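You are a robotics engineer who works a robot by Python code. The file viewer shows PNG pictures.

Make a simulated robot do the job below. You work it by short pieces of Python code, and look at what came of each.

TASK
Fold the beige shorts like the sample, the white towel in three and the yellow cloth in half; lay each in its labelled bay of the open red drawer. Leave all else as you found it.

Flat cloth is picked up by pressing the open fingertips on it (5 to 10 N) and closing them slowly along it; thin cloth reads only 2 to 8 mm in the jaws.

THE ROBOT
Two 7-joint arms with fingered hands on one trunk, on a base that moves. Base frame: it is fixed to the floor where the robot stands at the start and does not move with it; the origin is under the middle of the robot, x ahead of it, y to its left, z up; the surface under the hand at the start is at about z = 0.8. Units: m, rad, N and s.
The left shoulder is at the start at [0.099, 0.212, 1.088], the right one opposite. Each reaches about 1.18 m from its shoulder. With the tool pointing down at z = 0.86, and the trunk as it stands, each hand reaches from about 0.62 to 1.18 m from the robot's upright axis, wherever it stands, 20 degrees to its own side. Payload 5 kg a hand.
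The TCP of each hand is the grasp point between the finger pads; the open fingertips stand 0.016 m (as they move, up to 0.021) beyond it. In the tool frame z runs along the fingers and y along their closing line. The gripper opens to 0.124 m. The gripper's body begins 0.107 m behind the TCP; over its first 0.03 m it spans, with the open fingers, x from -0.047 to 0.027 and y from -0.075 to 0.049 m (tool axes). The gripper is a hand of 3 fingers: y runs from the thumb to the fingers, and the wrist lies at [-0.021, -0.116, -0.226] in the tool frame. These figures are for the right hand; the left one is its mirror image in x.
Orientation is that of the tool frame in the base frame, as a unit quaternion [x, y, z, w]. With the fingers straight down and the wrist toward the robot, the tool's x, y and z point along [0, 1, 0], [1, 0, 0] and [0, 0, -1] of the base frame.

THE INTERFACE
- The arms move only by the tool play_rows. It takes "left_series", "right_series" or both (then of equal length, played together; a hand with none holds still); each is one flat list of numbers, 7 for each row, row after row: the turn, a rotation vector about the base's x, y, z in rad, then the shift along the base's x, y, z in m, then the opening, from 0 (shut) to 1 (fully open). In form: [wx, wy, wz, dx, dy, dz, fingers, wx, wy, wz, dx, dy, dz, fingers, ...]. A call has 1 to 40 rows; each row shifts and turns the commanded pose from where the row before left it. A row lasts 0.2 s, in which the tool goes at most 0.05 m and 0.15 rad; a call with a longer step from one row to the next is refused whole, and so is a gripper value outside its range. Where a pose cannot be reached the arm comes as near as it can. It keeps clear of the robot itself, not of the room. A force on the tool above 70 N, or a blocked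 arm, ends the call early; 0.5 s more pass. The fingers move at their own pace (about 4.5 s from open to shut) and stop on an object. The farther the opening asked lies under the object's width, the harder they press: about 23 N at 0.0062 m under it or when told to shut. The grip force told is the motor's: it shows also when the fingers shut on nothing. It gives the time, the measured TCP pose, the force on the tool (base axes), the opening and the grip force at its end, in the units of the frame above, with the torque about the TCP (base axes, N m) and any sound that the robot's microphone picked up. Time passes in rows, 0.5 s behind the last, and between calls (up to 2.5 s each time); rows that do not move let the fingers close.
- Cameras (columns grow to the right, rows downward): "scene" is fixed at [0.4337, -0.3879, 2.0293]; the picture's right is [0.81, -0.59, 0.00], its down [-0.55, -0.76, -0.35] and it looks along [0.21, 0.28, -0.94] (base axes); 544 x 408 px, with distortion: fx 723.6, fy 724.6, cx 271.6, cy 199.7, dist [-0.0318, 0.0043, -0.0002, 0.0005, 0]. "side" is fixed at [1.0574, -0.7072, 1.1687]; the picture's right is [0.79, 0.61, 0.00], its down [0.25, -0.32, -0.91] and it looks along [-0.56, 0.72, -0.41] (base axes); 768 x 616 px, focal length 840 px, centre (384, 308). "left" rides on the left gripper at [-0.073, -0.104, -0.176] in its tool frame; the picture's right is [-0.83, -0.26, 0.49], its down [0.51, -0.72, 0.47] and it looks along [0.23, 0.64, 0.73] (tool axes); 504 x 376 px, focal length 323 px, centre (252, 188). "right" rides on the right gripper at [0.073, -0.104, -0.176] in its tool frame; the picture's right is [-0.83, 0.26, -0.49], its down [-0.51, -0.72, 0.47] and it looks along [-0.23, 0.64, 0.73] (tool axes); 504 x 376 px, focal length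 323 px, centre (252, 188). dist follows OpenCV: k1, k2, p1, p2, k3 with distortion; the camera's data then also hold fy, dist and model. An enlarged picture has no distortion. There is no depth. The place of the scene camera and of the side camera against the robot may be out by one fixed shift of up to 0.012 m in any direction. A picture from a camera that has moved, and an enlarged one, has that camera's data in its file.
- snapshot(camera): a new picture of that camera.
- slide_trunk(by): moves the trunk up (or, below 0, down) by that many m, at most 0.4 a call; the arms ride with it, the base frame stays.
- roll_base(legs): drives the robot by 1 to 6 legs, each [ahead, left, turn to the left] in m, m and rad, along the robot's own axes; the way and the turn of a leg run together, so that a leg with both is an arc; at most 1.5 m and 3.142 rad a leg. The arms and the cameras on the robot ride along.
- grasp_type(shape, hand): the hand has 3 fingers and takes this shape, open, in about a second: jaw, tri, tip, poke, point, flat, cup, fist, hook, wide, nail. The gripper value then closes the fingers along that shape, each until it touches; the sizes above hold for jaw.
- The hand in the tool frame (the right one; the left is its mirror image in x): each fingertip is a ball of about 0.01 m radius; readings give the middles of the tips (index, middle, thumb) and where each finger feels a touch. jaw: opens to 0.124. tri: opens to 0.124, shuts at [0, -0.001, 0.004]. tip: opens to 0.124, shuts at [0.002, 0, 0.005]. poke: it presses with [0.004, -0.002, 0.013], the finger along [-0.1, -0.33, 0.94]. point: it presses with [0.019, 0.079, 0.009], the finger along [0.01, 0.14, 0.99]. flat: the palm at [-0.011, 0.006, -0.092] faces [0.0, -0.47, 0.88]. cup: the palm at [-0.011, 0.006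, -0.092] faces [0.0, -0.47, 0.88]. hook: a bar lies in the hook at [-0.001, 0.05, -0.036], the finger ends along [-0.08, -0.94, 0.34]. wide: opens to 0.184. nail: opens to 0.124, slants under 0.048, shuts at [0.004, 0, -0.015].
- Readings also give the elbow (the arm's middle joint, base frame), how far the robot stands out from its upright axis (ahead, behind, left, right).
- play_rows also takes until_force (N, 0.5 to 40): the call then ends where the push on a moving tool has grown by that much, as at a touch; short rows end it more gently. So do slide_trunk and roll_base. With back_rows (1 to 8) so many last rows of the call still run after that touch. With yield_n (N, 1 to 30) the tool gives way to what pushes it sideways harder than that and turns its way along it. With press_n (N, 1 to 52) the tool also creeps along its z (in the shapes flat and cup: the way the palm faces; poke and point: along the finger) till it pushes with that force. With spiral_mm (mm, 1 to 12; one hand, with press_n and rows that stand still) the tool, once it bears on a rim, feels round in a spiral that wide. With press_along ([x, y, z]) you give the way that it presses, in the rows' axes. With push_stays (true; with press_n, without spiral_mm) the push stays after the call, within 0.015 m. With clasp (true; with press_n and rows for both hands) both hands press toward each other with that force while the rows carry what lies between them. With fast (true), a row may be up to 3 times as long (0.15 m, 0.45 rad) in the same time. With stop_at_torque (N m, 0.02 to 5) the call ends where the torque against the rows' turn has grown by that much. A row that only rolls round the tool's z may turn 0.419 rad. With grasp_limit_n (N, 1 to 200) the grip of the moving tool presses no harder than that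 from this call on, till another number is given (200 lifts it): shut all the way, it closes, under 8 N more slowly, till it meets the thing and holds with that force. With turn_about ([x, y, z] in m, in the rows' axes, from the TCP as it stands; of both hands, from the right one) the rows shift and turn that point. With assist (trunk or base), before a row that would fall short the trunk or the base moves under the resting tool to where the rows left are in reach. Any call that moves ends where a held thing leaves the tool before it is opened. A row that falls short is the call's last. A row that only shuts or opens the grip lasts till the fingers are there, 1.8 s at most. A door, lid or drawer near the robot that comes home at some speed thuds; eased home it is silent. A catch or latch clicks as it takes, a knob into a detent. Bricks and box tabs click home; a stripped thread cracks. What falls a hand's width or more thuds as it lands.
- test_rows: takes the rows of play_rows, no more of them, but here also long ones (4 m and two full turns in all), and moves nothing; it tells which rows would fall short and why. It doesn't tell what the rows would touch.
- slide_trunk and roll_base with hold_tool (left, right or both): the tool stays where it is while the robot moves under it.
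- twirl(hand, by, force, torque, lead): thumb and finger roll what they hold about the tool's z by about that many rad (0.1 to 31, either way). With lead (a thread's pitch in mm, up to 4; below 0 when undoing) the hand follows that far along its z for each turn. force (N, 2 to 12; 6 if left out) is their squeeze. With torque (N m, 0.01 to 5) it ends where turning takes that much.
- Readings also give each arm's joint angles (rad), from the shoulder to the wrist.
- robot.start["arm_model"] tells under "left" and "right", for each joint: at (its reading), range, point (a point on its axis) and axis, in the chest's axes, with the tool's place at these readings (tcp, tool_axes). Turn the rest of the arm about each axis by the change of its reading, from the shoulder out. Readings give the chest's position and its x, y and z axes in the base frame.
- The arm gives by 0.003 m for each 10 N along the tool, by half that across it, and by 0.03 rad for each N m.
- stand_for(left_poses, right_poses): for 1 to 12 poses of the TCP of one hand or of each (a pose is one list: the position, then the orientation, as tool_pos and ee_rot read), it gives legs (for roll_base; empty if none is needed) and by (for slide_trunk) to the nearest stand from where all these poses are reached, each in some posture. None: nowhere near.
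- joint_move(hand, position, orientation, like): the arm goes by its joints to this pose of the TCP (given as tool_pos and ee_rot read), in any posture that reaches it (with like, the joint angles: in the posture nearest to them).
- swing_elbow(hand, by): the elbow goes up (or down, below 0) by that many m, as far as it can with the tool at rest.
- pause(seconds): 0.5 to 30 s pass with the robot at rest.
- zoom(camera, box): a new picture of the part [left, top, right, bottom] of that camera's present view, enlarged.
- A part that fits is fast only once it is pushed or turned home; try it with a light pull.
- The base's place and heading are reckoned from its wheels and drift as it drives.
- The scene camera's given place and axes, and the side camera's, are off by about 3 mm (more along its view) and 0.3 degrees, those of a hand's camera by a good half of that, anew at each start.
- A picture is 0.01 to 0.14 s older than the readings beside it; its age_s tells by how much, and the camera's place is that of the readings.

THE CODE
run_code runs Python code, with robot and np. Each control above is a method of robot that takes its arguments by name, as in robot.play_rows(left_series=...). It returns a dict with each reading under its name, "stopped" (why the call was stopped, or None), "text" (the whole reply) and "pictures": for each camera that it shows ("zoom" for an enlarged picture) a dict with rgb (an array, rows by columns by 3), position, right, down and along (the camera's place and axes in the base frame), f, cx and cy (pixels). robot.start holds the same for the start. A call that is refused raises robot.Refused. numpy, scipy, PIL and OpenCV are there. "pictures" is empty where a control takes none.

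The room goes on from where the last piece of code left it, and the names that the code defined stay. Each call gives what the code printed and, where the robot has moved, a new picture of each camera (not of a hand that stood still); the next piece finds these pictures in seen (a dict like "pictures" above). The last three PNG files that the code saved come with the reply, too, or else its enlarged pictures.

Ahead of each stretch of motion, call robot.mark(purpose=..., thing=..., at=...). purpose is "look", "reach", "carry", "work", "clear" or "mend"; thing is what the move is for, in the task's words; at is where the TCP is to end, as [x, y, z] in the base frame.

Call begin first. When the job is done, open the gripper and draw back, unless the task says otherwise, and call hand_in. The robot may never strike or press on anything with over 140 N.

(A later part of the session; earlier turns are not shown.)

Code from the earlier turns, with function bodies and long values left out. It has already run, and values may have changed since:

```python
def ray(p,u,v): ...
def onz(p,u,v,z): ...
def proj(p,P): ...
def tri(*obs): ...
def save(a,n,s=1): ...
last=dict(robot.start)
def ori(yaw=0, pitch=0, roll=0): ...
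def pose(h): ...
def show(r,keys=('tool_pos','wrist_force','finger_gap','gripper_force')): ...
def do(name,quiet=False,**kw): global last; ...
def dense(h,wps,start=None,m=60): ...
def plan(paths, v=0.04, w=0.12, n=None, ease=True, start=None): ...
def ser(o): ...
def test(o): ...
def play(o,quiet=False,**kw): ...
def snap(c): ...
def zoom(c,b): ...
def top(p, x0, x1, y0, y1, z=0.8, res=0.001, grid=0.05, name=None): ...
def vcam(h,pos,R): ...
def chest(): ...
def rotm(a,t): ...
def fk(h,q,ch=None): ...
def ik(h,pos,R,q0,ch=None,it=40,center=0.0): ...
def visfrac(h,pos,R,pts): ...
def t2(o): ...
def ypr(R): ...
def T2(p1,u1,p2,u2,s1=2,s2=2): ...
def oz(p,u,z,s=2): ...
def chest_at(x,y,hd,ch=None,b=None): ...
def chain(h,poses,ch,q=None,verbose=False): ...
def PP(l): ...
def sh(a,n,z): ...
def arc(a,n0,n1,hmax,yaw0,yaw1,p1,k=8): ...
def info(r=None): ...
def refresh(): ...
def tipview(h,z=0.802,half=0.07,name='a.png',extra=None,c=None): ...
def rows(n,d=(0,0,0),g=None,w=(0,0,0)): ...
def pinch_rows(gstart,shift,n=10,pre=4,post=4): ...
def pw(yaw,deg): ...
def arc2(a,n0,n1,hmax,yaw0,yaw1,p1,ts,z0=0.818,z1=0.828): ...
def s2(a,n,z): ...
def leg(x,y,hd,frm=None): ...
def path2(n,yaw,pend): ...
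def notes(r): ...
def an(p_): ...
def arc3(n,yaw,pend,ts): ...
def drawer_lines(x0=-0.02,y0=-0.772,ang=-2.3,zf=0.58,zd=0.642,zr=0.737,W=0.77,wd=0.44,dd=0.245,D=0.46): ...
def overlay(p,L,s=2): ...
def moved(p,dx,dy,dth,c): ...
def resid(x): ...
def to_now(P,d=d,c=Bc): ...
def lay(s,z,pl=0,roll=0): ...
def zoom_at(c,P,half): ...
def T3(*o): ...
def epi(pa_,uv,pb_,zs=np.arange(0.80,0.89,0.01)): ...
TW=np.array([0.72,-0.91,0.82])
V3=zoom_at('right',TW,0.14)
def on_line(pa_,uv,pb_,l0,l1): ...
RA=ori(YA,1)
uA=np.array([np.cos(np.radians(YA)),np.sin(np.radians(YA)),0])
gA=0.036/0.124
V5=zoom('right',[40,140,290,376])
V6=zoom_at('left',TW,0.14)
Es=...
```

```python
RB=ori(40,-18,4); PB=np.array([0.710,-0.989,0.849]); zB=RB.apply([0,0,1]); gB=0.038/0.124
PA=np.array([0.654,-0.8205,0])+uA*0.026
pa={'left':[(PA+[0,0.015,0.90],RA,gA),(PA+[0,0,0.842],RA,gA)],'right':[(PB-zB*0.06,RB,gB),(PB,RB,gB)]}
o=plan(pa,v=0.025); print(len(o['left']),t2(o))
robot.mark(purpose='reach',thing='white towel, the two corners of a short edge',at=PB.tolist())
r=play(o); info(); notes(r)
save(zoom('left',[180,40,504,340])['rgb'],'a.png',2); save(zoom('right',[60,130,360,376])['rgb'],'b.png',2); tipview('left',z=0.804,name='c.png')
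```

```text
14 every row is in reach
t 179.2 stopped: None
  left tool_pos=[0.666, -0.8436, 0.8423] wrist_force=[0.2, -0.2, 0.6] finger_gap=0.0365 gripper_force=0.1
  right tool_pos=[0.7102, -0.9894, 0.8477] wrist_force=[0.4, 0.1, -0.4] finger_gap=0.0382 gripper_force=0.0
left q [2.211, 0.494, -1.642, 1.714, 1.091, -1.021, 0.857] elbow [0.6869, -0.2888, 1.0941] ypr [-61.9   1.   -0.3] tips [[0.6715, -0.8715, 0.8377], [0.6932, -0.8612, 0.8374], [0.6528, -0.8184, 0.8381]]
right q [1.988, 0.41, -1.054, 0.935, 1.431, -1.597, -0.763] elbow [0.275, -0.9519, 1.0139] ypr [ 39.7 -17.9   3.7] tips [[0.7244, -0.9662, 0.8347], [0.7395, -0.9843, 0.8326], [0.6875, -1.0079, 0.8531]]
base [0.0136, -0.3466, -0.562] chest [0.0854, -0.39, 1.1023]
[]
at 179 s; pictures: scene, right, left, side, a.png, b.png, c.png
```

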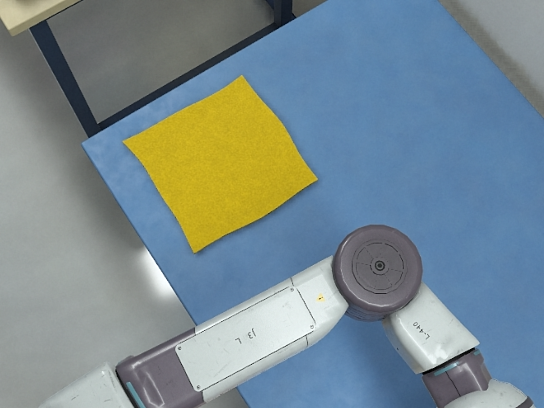

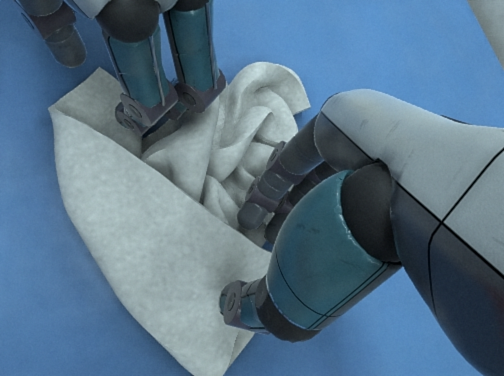

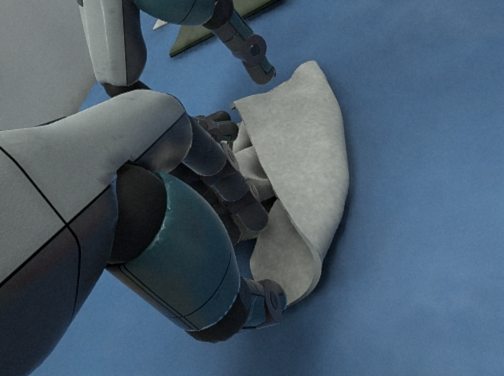

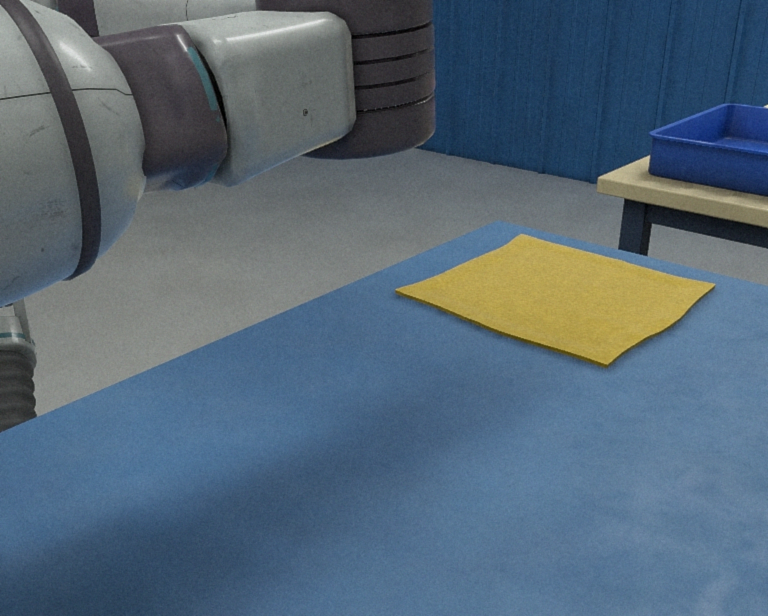

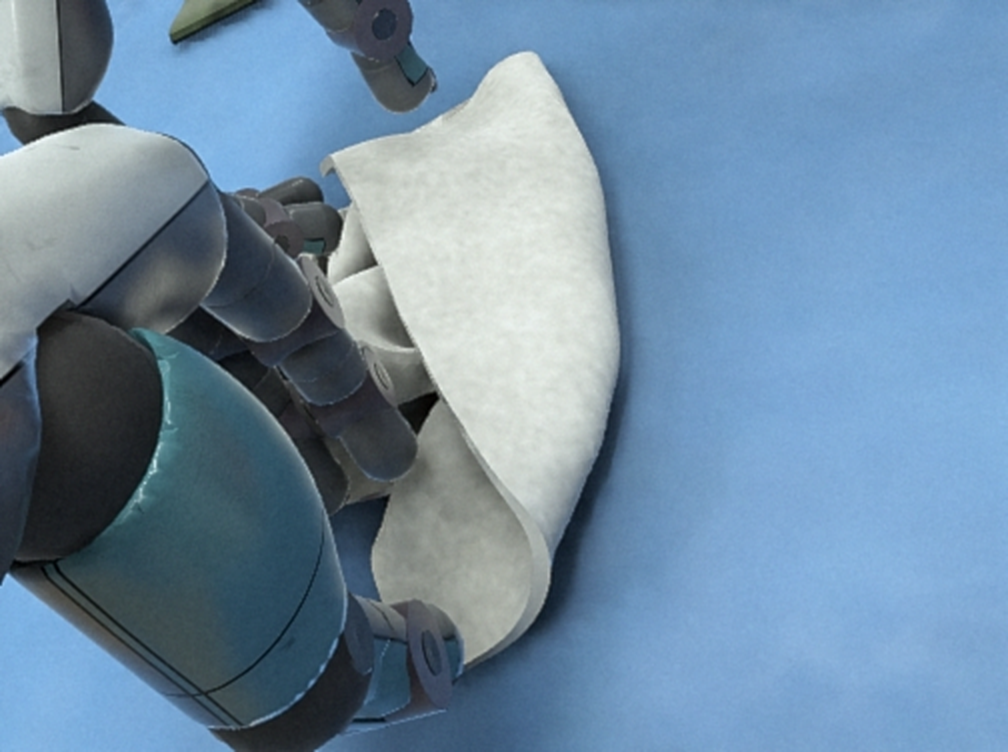

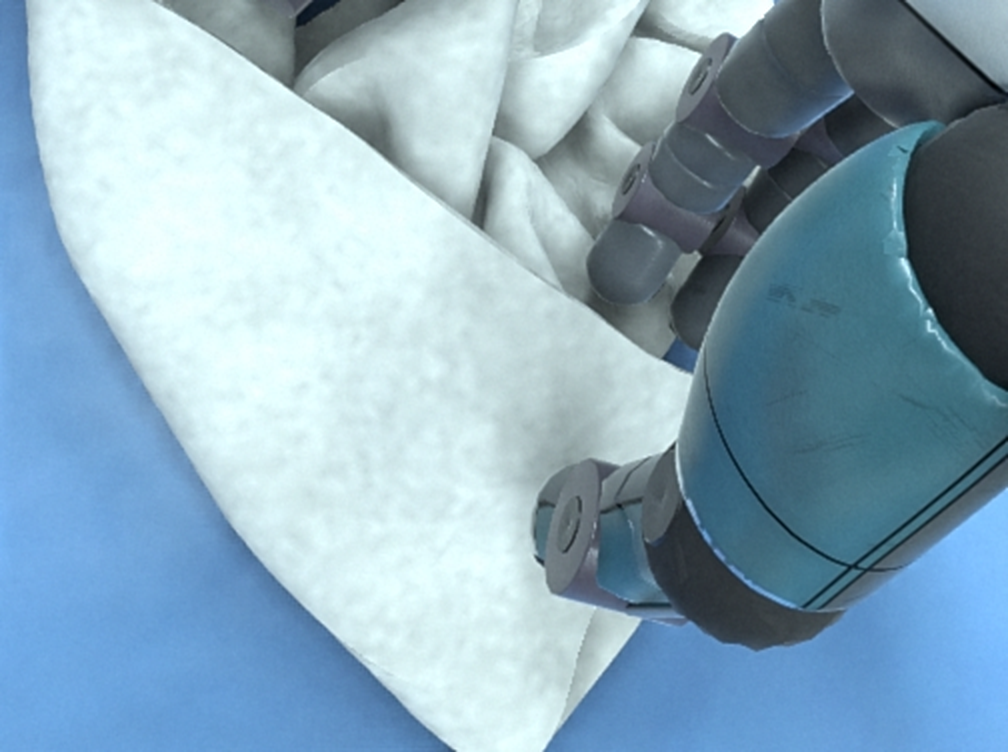

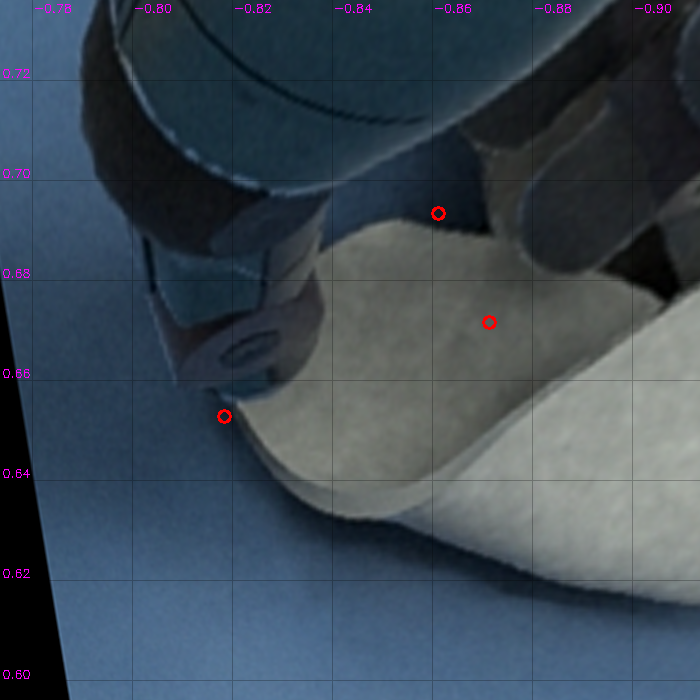

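```python
robot.mark(purpose='work',thing='pinch two corners of the white towel',at=(PB+[-0.006,-0.005,-0.002]).tolist())
rA=np.array([uA[1],-uA[0],0])
o={'right':np.vstack([rows(8,(-0.0065,-0.0055,-0.002),np.linspace(gB,0,9)[1:]),rows(3,g=0.0)]),
   'left':np.vstack([rows(5,uA*0.007+rA*0.004+[0,0,-0.016],gA),rows(6,g=gA)])}
r=play(o); notes(r)
save(zoom('left',[180,40,504,340])['rgb'],'a.png',2)
r=play({'left':np.vstack([rows(1,(0,0,-0.004),gA),pinch_rows(gA,uA*0.012,n=9,pre=5,post=3)])},press_n=8); info(); notes(r)
save(zoom('right',[0,0,330,330])['rgb'],'b.png',2)
```

```text
t 181.6 stopped: None
  left tool_pos=[0.6659, -0.8517, 0.8264] wrist_force=[0.2, -0.2, 0.5] finger_gap=0.0365 gripper_force=0.2
  right tool_pos=[0.7036, -0.9944, 0.8465] wrist_force=[0.4, 0.1, -0.2] finger_gap=0.003 gripper_force=22.8
[]
t 185.4 stopped: None
  left tool_pos=[0.6717, -0.8627, 0.8191] wrist_force=[0.6, 1.5, 9.0] finger_gap=0.0044 gripper_force=23.2
  right tool_pos=[0.7031, -0.9941, 0.8471] wrist_force=[0.3, 0.0, -0.2] finger_gap=0.0027 gripper_force=23.3
left q [2.173, 0.454, -1.641, 1.651, 1.063, -1.0, 0.841] elbow [0.6841, -0.308, 1.0769] ypr [-62.    1.3  -0.1] tips [[0.6675, -0.875, 0.8151], [0.6889, -0.8612, 0.8172], [0.6665, -0.8576, 0.8171]]
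right q [1.981, 0.426, -1.049, 0.951, 1.431, -1.6, -0.763] elbow [0.269, -0.957, 1.0121] ypr [ 39.6 -17.8   3.6] tips [[0.7027, -0.9811, 0.8404], [0.7167, -1.0016, 0.8402], [0.6958, -1.0001, 0.8474]]
base [0.0137, -0.3466, -0.562] chest [0.0849, -0.3892, 1.1024]
[]
at 185 s; pictures: scene, right, left, side, a.png, b.png
```

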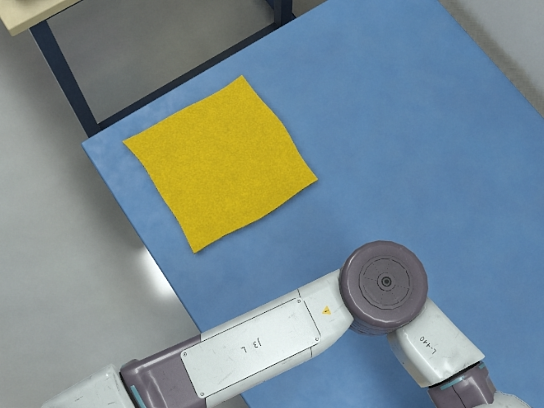

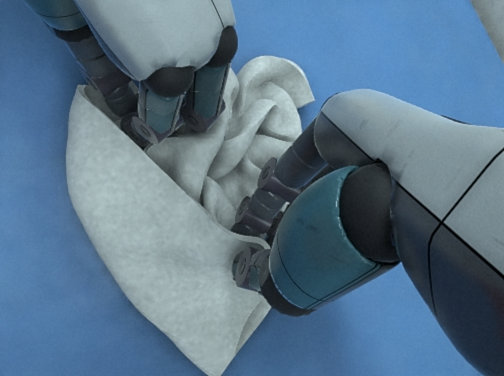

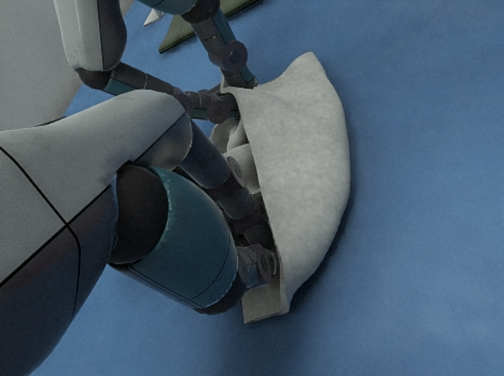

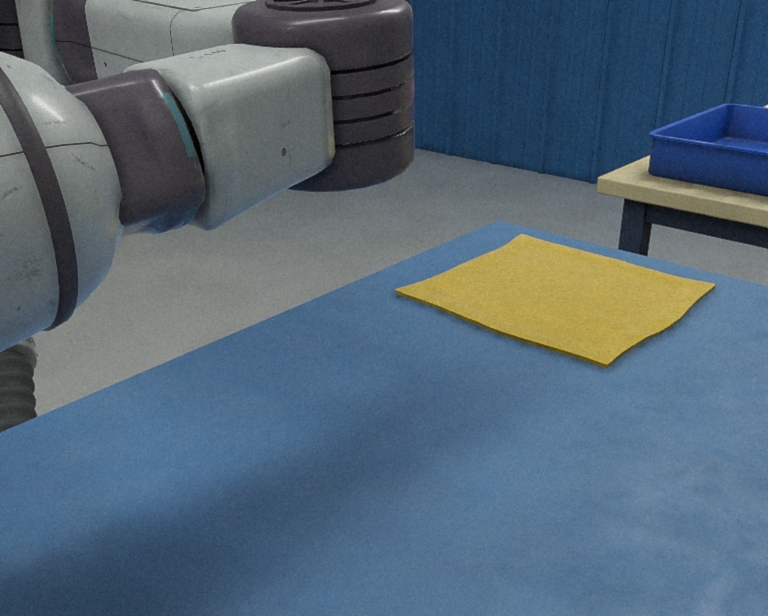

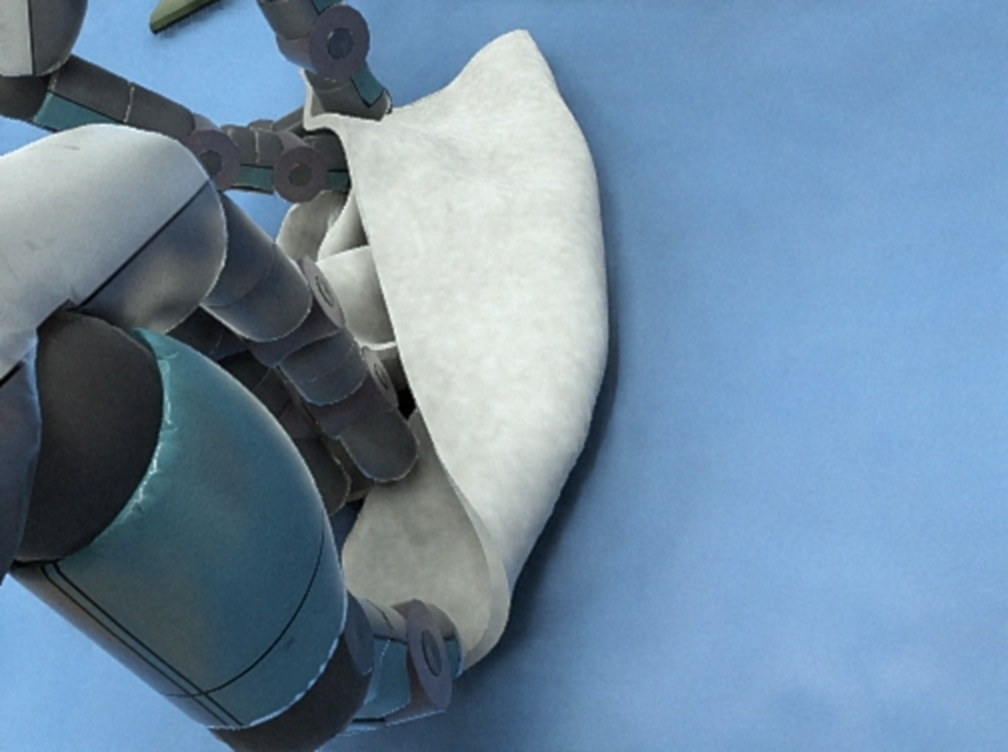

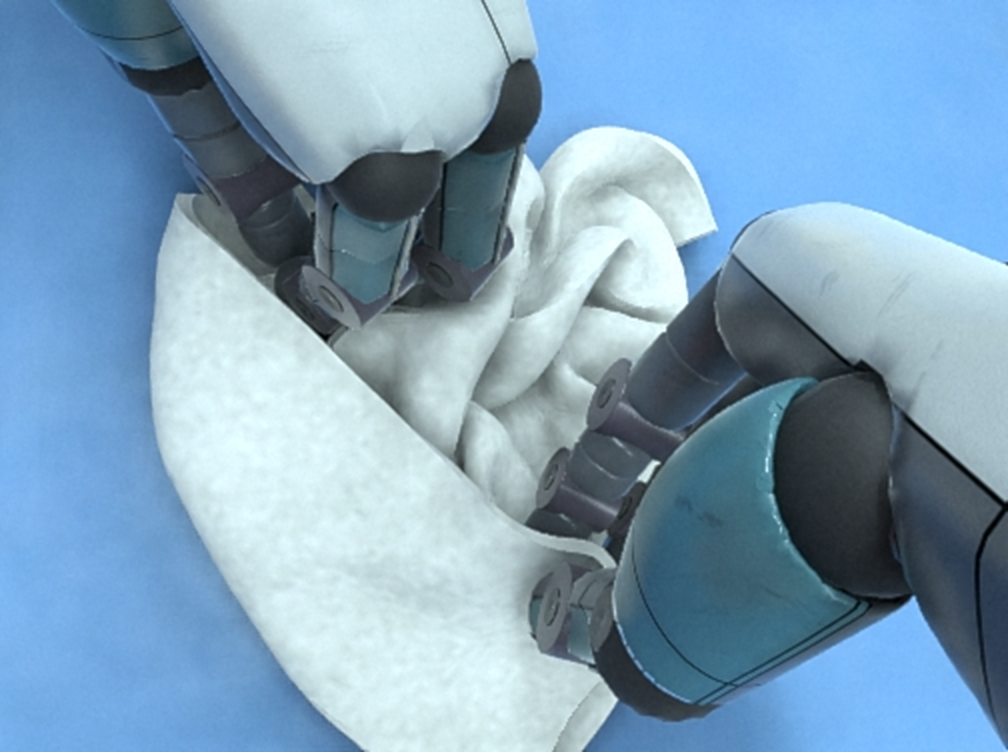

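```python
pL,RL=pose('left'); pR,RR_=pose('right')
pa={'left':[(pL+[0.005,0.02,0.045],RL,0),(pL+[0.02,0.04,0.12],ori(-52,5),0)],'right':[(pR+[0,0,0.03],RR_,0),(pR+[-0.03,-0.005,0.095],ori(15,-5),0)]}
o=plan(pa,v=0.02); print(t2(o))
robot.mark(purpose='work',thing='lift and spread the white towel',at=pa['right'][-1][0].tolist())
r=play(o); info(); notes(r)
save(snap('left')['rgb'],'a.png',2); save(snap('right')['rgb'],'b.png',2)
```

```text
every row is in reach
t 187.5 stopped: None
  left tool_pos=[0.6913, -0.8229, 0.9335] wrist_force=[0.3, -0.8, -0.4] finger_gap=0.0013 gripper_force=22.6
  right tool_pos=[0.674, -0.9992, 0.9418] wrist_force=[0.4, 0.2, -0.5] finger_gap=0.0027 gripper_force=23.3
left q [2.299, 0.539, -1.58, 1.766, 1.068, -1.159, 1.0] elbow [0.6879, -0.266, 1.135] ypr [-52.3   4.6   0.4] tips [[0.6897, -0.8343, 0.9297], [0.7079, -0.8198, 0.9313], [0.6892, -0.8208, 0.9324]]
right q [1.944, 0.641, -0.932, 1.335, 1.382, -1.44, -0.251] elbow [0.1781, -1.0101, 1.012] ypr [15.4 -5.   0.3] tips [[0.6793, -0.9874, 0.9365], [0.6848, -1.0115, 0.9372], [0.6662, -1.0022, 0.9403]]
base [0.0136, -0.3466, -0.562] chest [0.0852, -0.3899, 1.1035]
[]
at 188 s; pictures: scene, right, left, side, a.png, b.png
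```

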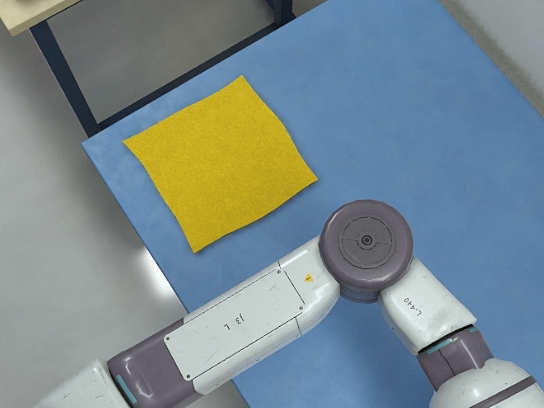

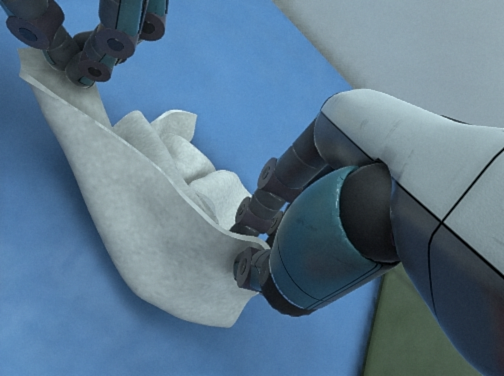

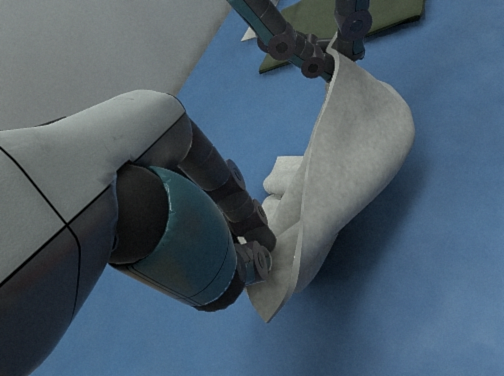

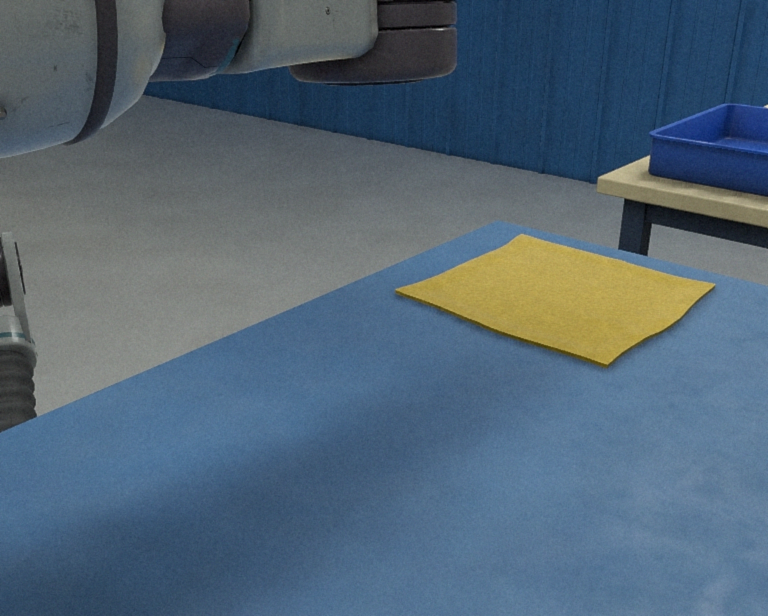

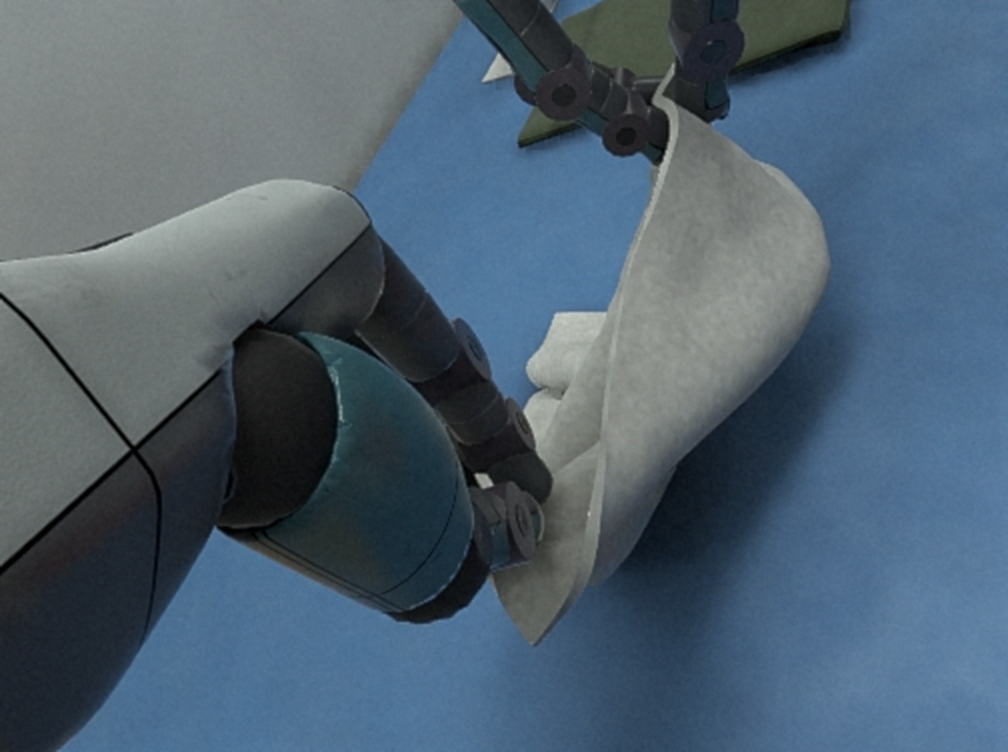

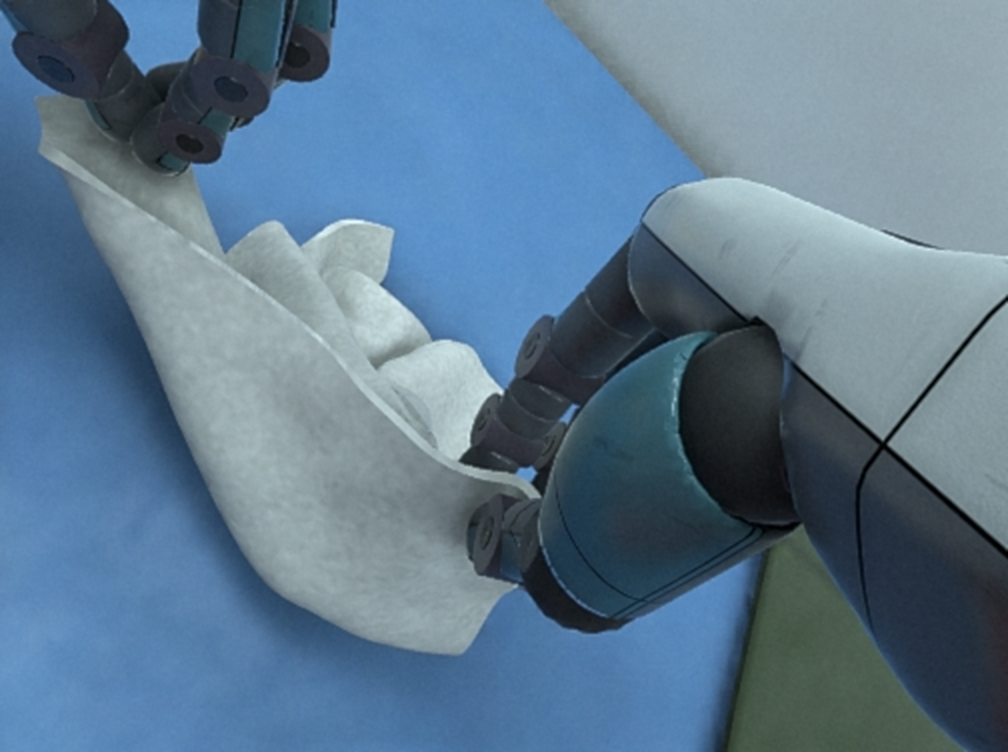

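```python
hd=np.degrees(last['robot x, y, heading'][2]); fw=np.array([np.cos(np.radians(hd)),np.sin(np.radians(hd)),0]); lf=np.array([-fw[1],fw[0],0]); B_=np.r_[last['robot x, y, heading'][:2],0]
def pair(c,z,span,yawc,conv,pitch):
    l=np.array([-np.sin(np.radians(yawc)),np.cos(np.radians(yawc)),0]); c=np.array([c[0],c[1],z])
    return (c+l*span/2,ori(yawc-conv,pitch),0),(c-l*span/2,ori(yawc+conv,pitch),0)
w=[pair((0.71,-0.89),1.08,0.195,-15,20,10),pair((0.74,-0.82),1.34,0.205,hd,12,28)]
pa={'left':[x[0] for x in w],'right':[x[1] for x in w]}
o=plan(pa,v=0.022); print(len(o['left']),t2(o))
robot.mark(purpose='work',thing='lift and spread the white towel',at=pa['right'][-1][0].tolist())
r=play(o); info(); notes(r)
save(snap('left')['rgb'],'a.png',2); save(snap('right')['rgb'],'b.png',2)
```

```text
22 every row is in reach
t 192.6 stopped: None
  left tool_pos=[0.7939, -0.733, 1.34] wrist_force=[-0.3, -1.0, 0.1] finger_gap=0.0011 gripper_force=23.4
  right tool_pos=[0.6841, -0.9079, 1.3403] wrist_force=[1.1, 0.4, -0.6] finger_gap=0.0027 gripper_force=23.3
left q [2.653, 0.667, -1.349, 1.604, 1.157, -1.232, 0.817] elbow [0.655, -0.183, 1.272] ypr [-43.8  28.2  -0.3] tips [[0.7946, -0.7451, 1.3398], [0.8101, -0.7277, 1.3409], [0.792, -0.7318, 1.3378]]
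right q [2.33, 0.574, -0.848, 1.604, 0.937, -1.489, 0.609] elbow [0.205, -0.997, 1.169] ypr [-20.   28.   -0.2] tips [[0.6967, -0.902, 1.3403], [0.687, -0.9246, 1.3404], [0.6778, -0.9061, 1.3357]]
base [0.0136, -0.3466, -0.562] chest [0.0852, -0.3903, 1.1025]
[]
at 194 s; pictures: scene, right, left, side, a.png, b.png
```

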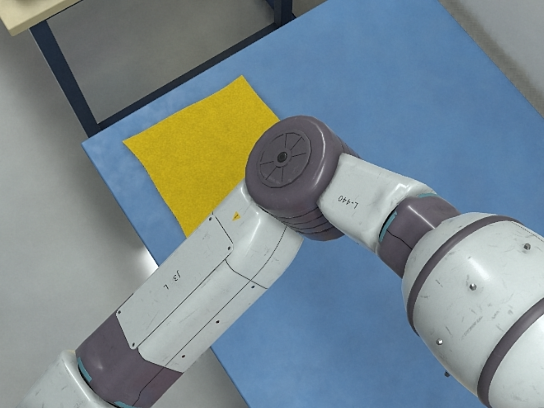

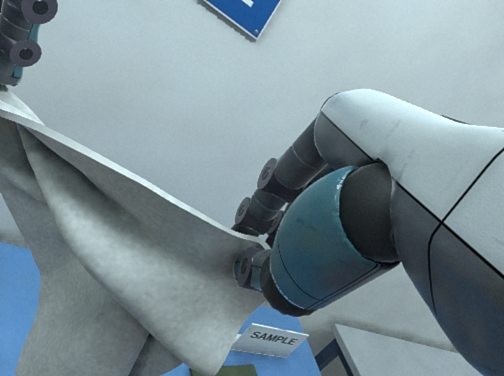

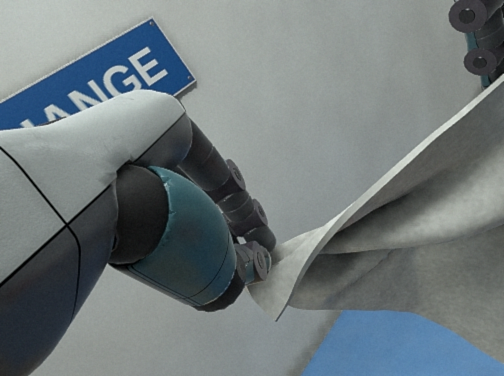

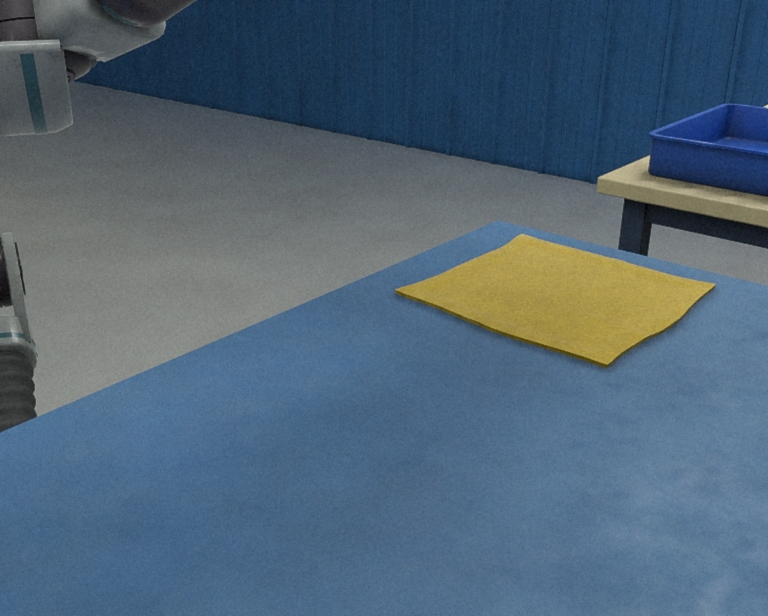

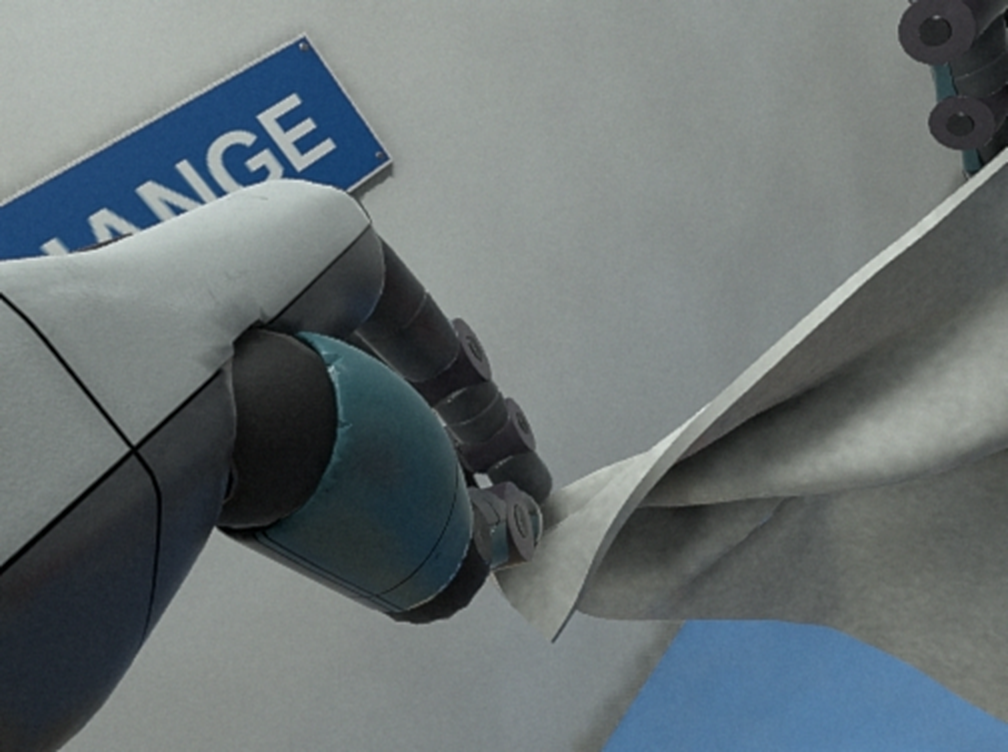

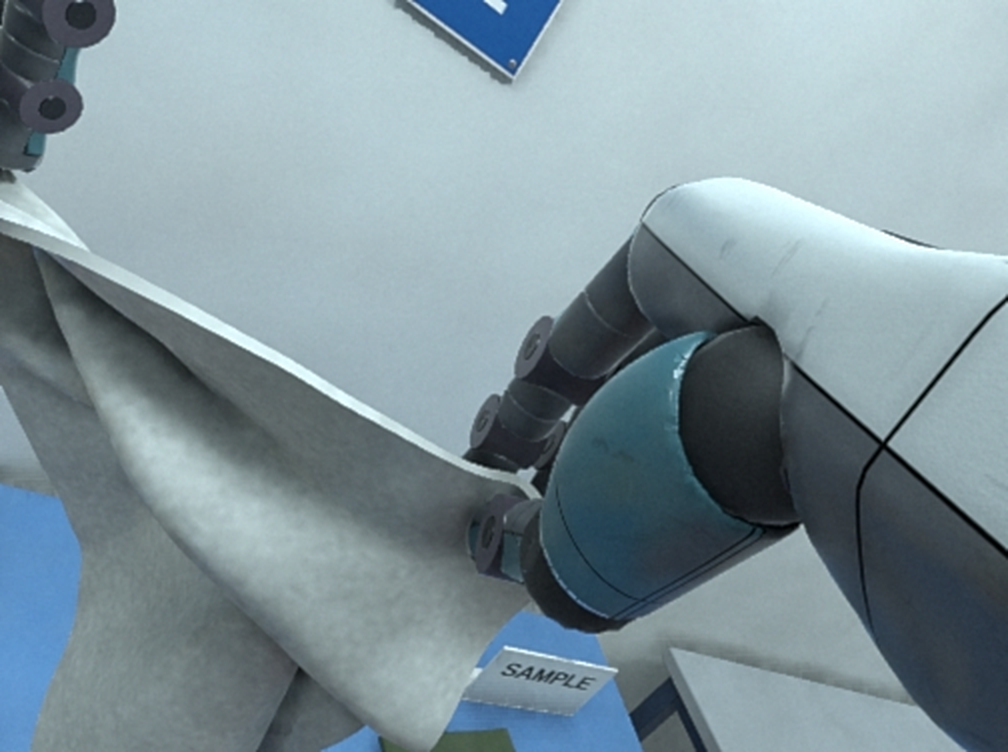

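```python
import inspect
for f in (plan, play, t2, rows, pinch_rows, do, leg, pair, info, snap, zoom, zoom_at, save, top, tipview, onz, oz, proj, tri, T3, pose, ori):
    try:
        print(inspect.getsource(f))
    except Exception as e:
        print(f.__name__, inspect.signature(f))
info()
ps=snap('scene'); pd=snap('side')
save(ps,'a.png',2); save(pd,'b.png',1)
```

```text
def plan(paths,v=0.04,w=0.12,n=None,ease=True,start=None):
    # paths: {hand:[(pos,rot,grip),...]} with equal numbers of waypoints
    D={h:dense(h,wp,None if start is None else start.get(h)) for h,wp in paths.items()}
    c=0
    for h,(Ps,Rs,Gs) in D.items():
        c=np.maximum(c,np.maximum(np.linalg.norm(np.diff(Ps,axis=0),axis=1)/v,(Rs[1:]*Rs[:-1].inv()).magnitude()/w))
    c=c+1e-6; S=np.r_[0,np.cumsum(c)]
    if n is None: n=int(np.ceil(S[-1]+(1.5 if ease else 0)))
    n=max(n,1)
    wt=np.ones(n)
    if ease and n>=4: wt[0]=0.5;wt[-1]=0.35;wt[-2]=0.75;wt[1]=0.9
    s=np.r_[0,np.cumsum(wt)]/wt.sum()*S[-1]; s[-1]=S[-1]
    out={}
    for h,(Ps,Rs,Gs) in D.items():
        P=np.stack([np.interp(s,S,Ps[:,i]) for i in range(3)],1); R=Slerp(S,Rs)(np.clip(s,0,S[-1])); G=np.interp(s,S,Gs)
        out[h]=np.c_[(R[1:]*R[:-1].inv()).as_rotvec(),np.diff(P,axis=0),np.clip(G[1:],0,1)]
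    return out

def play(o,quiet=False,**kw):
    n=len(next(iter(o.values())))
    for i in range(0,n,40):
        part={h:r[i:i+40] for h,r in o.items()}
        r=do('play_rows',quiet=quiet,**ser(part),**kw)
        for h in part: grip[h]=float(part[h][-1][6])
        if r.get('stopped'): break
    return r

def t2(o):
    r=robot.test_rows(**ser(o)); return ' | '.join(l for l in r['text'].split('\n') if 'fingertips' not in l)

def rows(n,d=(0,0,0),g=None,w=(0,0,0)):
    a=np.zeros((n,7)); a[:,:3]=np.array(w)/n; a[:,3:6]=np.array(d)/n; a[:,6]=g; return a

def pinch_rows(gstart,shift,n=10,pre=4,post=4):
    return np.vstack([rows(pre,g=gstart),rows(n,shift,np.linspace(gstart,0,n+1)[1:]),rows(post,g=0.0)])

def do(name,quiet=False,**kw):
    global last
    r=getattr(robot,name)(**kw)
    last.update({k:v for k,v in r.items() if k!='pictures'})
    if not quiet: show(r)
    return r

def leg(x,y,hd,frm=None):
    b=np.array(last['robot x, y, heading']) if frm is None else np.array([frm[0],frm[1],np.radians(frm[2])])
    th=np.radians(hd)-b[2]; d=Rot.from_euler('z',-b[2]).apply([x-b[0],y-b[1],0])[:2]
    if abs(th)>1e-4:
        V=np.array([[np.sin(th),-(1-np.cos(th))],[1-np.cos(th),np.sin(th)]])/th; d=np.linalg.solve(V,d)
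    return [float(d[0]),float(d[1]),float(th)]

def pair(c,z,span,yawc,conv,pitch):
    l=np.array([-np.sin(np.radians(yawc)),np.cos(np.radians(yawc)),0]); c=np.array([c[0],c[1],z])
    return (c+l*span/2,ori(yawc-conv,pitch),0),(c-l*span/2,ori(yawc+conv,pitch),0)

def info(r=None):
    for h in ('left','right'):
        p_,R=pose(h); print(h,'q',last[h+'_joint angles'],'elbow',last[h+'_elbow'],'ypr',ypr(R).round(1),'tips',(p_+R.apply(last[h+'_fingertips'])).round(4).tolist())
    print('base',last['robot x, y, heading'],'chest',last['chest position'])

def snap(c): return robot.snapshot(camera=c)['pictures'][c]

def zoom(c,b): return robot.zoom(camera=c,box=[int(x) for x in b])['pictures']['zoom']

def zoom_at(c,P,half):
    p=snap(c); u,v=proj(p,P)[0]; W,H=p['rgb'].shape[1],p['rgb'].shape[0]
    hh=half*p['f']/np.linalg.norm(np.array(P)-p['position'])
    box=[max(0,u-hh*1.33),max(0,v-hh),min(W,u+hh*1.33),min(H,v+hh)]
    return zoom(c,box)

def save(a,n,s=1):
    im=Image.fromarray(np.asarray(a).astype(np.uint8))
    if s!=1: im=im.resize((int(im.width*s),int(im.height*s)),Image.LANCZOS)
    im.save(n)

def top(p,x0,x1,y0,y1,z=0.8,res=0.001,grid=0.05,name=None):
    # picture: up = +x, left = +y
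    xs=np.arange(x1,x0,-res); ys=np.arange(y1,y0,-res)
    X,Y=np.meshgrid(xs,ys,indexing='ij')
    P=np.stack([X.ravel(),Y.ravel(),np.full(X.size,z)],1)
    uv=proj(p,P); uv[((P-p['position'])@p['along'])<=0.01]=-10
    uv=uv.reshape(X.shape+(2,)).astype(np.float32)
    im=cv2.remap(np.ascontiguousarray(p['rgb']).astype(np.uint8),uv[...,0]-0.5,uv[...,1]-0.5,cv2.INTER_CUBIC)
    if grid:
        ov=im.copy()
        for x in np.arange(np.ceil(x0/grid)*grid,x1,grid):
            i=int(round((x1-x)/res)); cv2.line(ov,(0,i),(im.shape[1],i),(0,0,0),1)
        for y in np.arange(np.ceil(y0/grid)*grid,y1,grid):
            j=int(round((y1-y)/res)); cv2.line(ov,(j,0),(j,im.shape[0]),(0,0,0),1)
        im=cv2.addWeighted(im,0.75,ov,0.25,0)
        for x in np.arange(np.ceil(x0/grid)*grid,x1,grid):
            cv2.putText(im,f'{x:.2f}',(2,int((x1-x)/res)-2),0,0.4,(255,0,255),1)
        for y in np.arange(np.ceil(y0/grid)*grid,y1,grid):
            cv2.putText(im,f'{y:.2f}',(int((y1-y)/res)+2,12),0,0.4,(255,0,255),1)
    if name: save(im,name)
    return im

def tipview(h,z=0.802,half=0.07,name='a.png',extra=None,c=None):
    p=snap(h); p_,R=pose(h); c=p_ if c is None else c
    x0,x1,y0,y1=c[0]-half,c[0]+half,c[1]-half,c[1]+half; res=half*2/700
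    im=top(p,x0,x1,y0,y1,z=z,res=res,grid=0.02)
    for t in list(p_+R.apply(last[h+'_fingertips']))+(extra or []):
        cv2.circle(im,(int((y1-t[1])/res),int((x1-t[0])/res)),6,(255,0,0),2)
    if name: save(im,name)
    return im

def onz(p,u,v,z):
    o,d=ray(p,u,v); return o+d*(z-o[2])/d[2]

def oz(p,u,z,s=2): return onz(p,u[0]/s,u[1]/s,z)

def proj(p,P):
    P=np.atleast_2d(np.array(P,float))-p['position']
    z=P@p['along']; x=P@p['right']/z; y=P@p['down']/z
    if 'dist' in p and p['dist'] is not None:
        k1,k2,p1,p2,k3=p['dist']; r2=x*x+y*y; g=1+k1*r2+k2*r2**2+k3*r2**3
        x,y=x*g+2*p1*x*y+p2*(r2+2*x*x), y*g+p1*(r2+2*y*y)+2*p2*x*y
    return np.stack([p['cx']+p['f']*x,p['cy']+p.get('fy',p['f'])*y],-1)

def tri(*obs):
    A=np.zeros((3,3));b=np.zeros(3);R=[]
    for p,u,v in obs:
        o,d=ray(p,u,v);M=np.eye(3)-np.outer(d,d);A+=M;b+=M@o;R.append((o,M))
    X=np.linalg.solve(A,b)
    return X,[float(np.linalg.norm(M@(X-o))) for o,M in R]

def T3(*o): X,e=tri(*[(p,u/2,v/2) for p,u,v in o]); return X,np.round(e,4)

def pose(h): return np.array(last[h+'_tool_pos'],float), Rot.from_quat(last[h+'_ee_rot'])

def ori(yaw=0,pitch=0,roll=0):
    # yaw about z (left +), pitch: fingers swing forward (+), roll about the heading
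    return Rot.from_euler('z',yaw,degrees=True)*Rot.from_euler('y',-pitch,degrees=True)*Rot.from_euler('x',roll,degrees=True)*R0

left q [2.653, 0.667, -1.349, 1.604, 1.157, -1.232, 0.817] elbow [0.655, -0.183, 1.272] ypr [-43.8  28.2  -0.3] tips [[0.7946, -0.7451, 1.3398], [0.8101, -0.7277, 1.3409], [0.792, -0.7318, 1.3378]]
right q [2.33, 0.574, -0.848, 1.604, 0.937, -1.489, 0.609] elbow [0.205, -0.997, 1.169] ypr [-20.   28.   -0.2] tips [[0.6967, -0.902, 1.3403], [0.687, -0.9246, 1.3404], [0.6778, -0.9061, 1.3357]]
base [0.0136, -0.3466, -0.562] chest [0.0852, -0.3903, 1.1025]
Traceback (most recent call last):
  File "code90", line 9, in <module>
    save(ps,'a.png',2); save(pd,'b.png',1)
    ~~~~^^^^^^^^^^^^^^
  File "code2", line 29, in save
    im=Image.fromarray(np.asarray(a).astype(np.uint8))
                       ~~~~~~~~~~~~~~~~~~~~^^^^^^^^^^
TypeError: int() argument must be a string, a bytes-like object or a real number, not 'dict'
at 194 s; pictures: none, as the robot has not moved
```

```python
ps=snap('scene'); pd=snap('side'); pl=snap('left'); pr=snap('right')
save(ps['rgb'],'a.png',2); save(pd['rgb'],'b.png',1); save(np.hstack([pl['rgb'],pr['rgb']]),'c.png',1.5)
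```

```text
at 194 s; pictures: a.png, b.png, c.png
```

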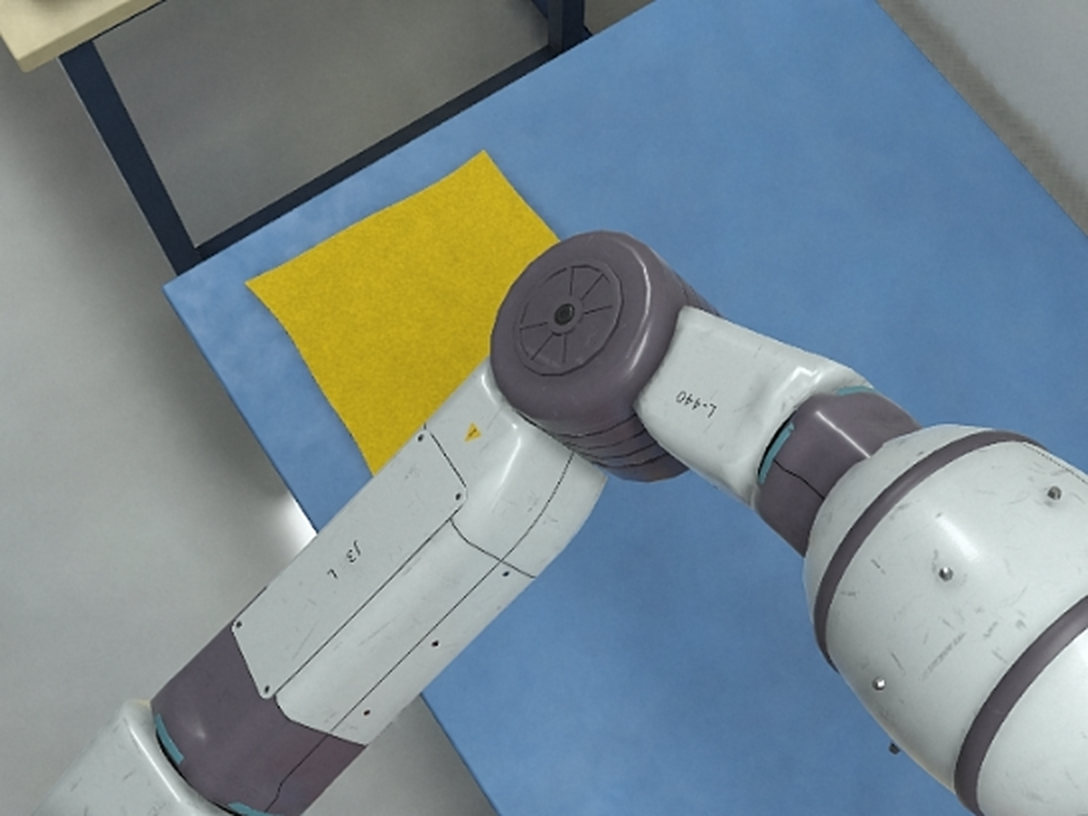

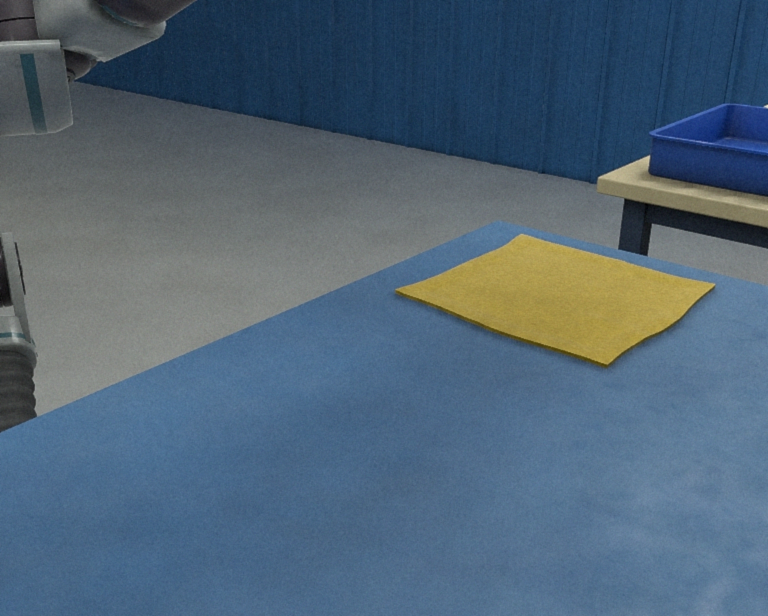

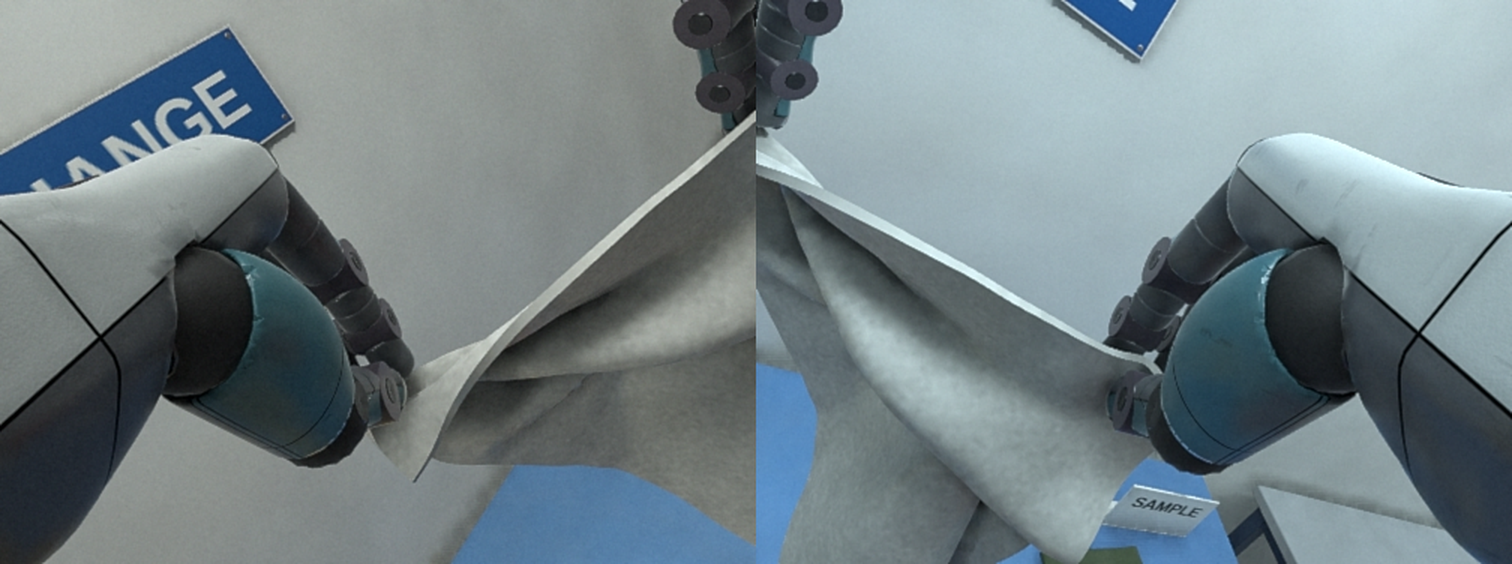

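```python
L=leg(0.0,-0.22,0); print(L)
robot.mark(purpose='carry',thing='white towel',at=[0.866,-0.235,1.34])
r=do('roll_base',legs=[L])
info()
ps=snap('scene'); pd=snap('side'); pl=snap('left'); pr=snap('right')
save(ps['rgb'],'a.png',2); save(pd['rgb'],'b.png',1); save(np.hstack([pl['rgb'],pr['rgb']]),'c.png',1.5)
```

```text
[-0.04881474487665425, 0.11942857216061972, 0.562]
t 196.4 stopped: None
  left tool_pos=[0.8674, -0.1336, 1.3399] wrist_force=[0.2, -0.8, 0.3] finger_gap=0.0011 gripper_force=22.8
  right tool_pos=[0.8676, -0.3399, 1.3394] wrist_force=[0.6, 0.3, -0.5] finger_gap=0.0027 gripper_force=22.4
left q [2.653, 0.665, -1.349, 1.604, 1.157, -1.232, 0.817] elbow [0.4551, 0.2581, 1.2719] ypr [-11.6  28.2  -0.4] tips [[0.8744, -0.1434, 1.3397], [0.8787, -0.1211, 1.3394], [0.8658, -0.1315, 1.3369]]
right q [2.328, 0.574, -0.85, 1.604, 0.935, -1.489, 0.609] elbow [0.5099, -0.671, 1.1691] ypr [12.2 28.  -0.2] tips [[0.8752, -0.3282, 1.3394], [0.8789, -0.3525, 1.3395], [0.8613, -0.3418, 1.3348]]
base [-0.0003, -0.2202, -0.004] chest [0.0847, -0.222, 1.1025]
at 199 s; pictures: scene, right, left, side, a.png, b.png, c.png
```

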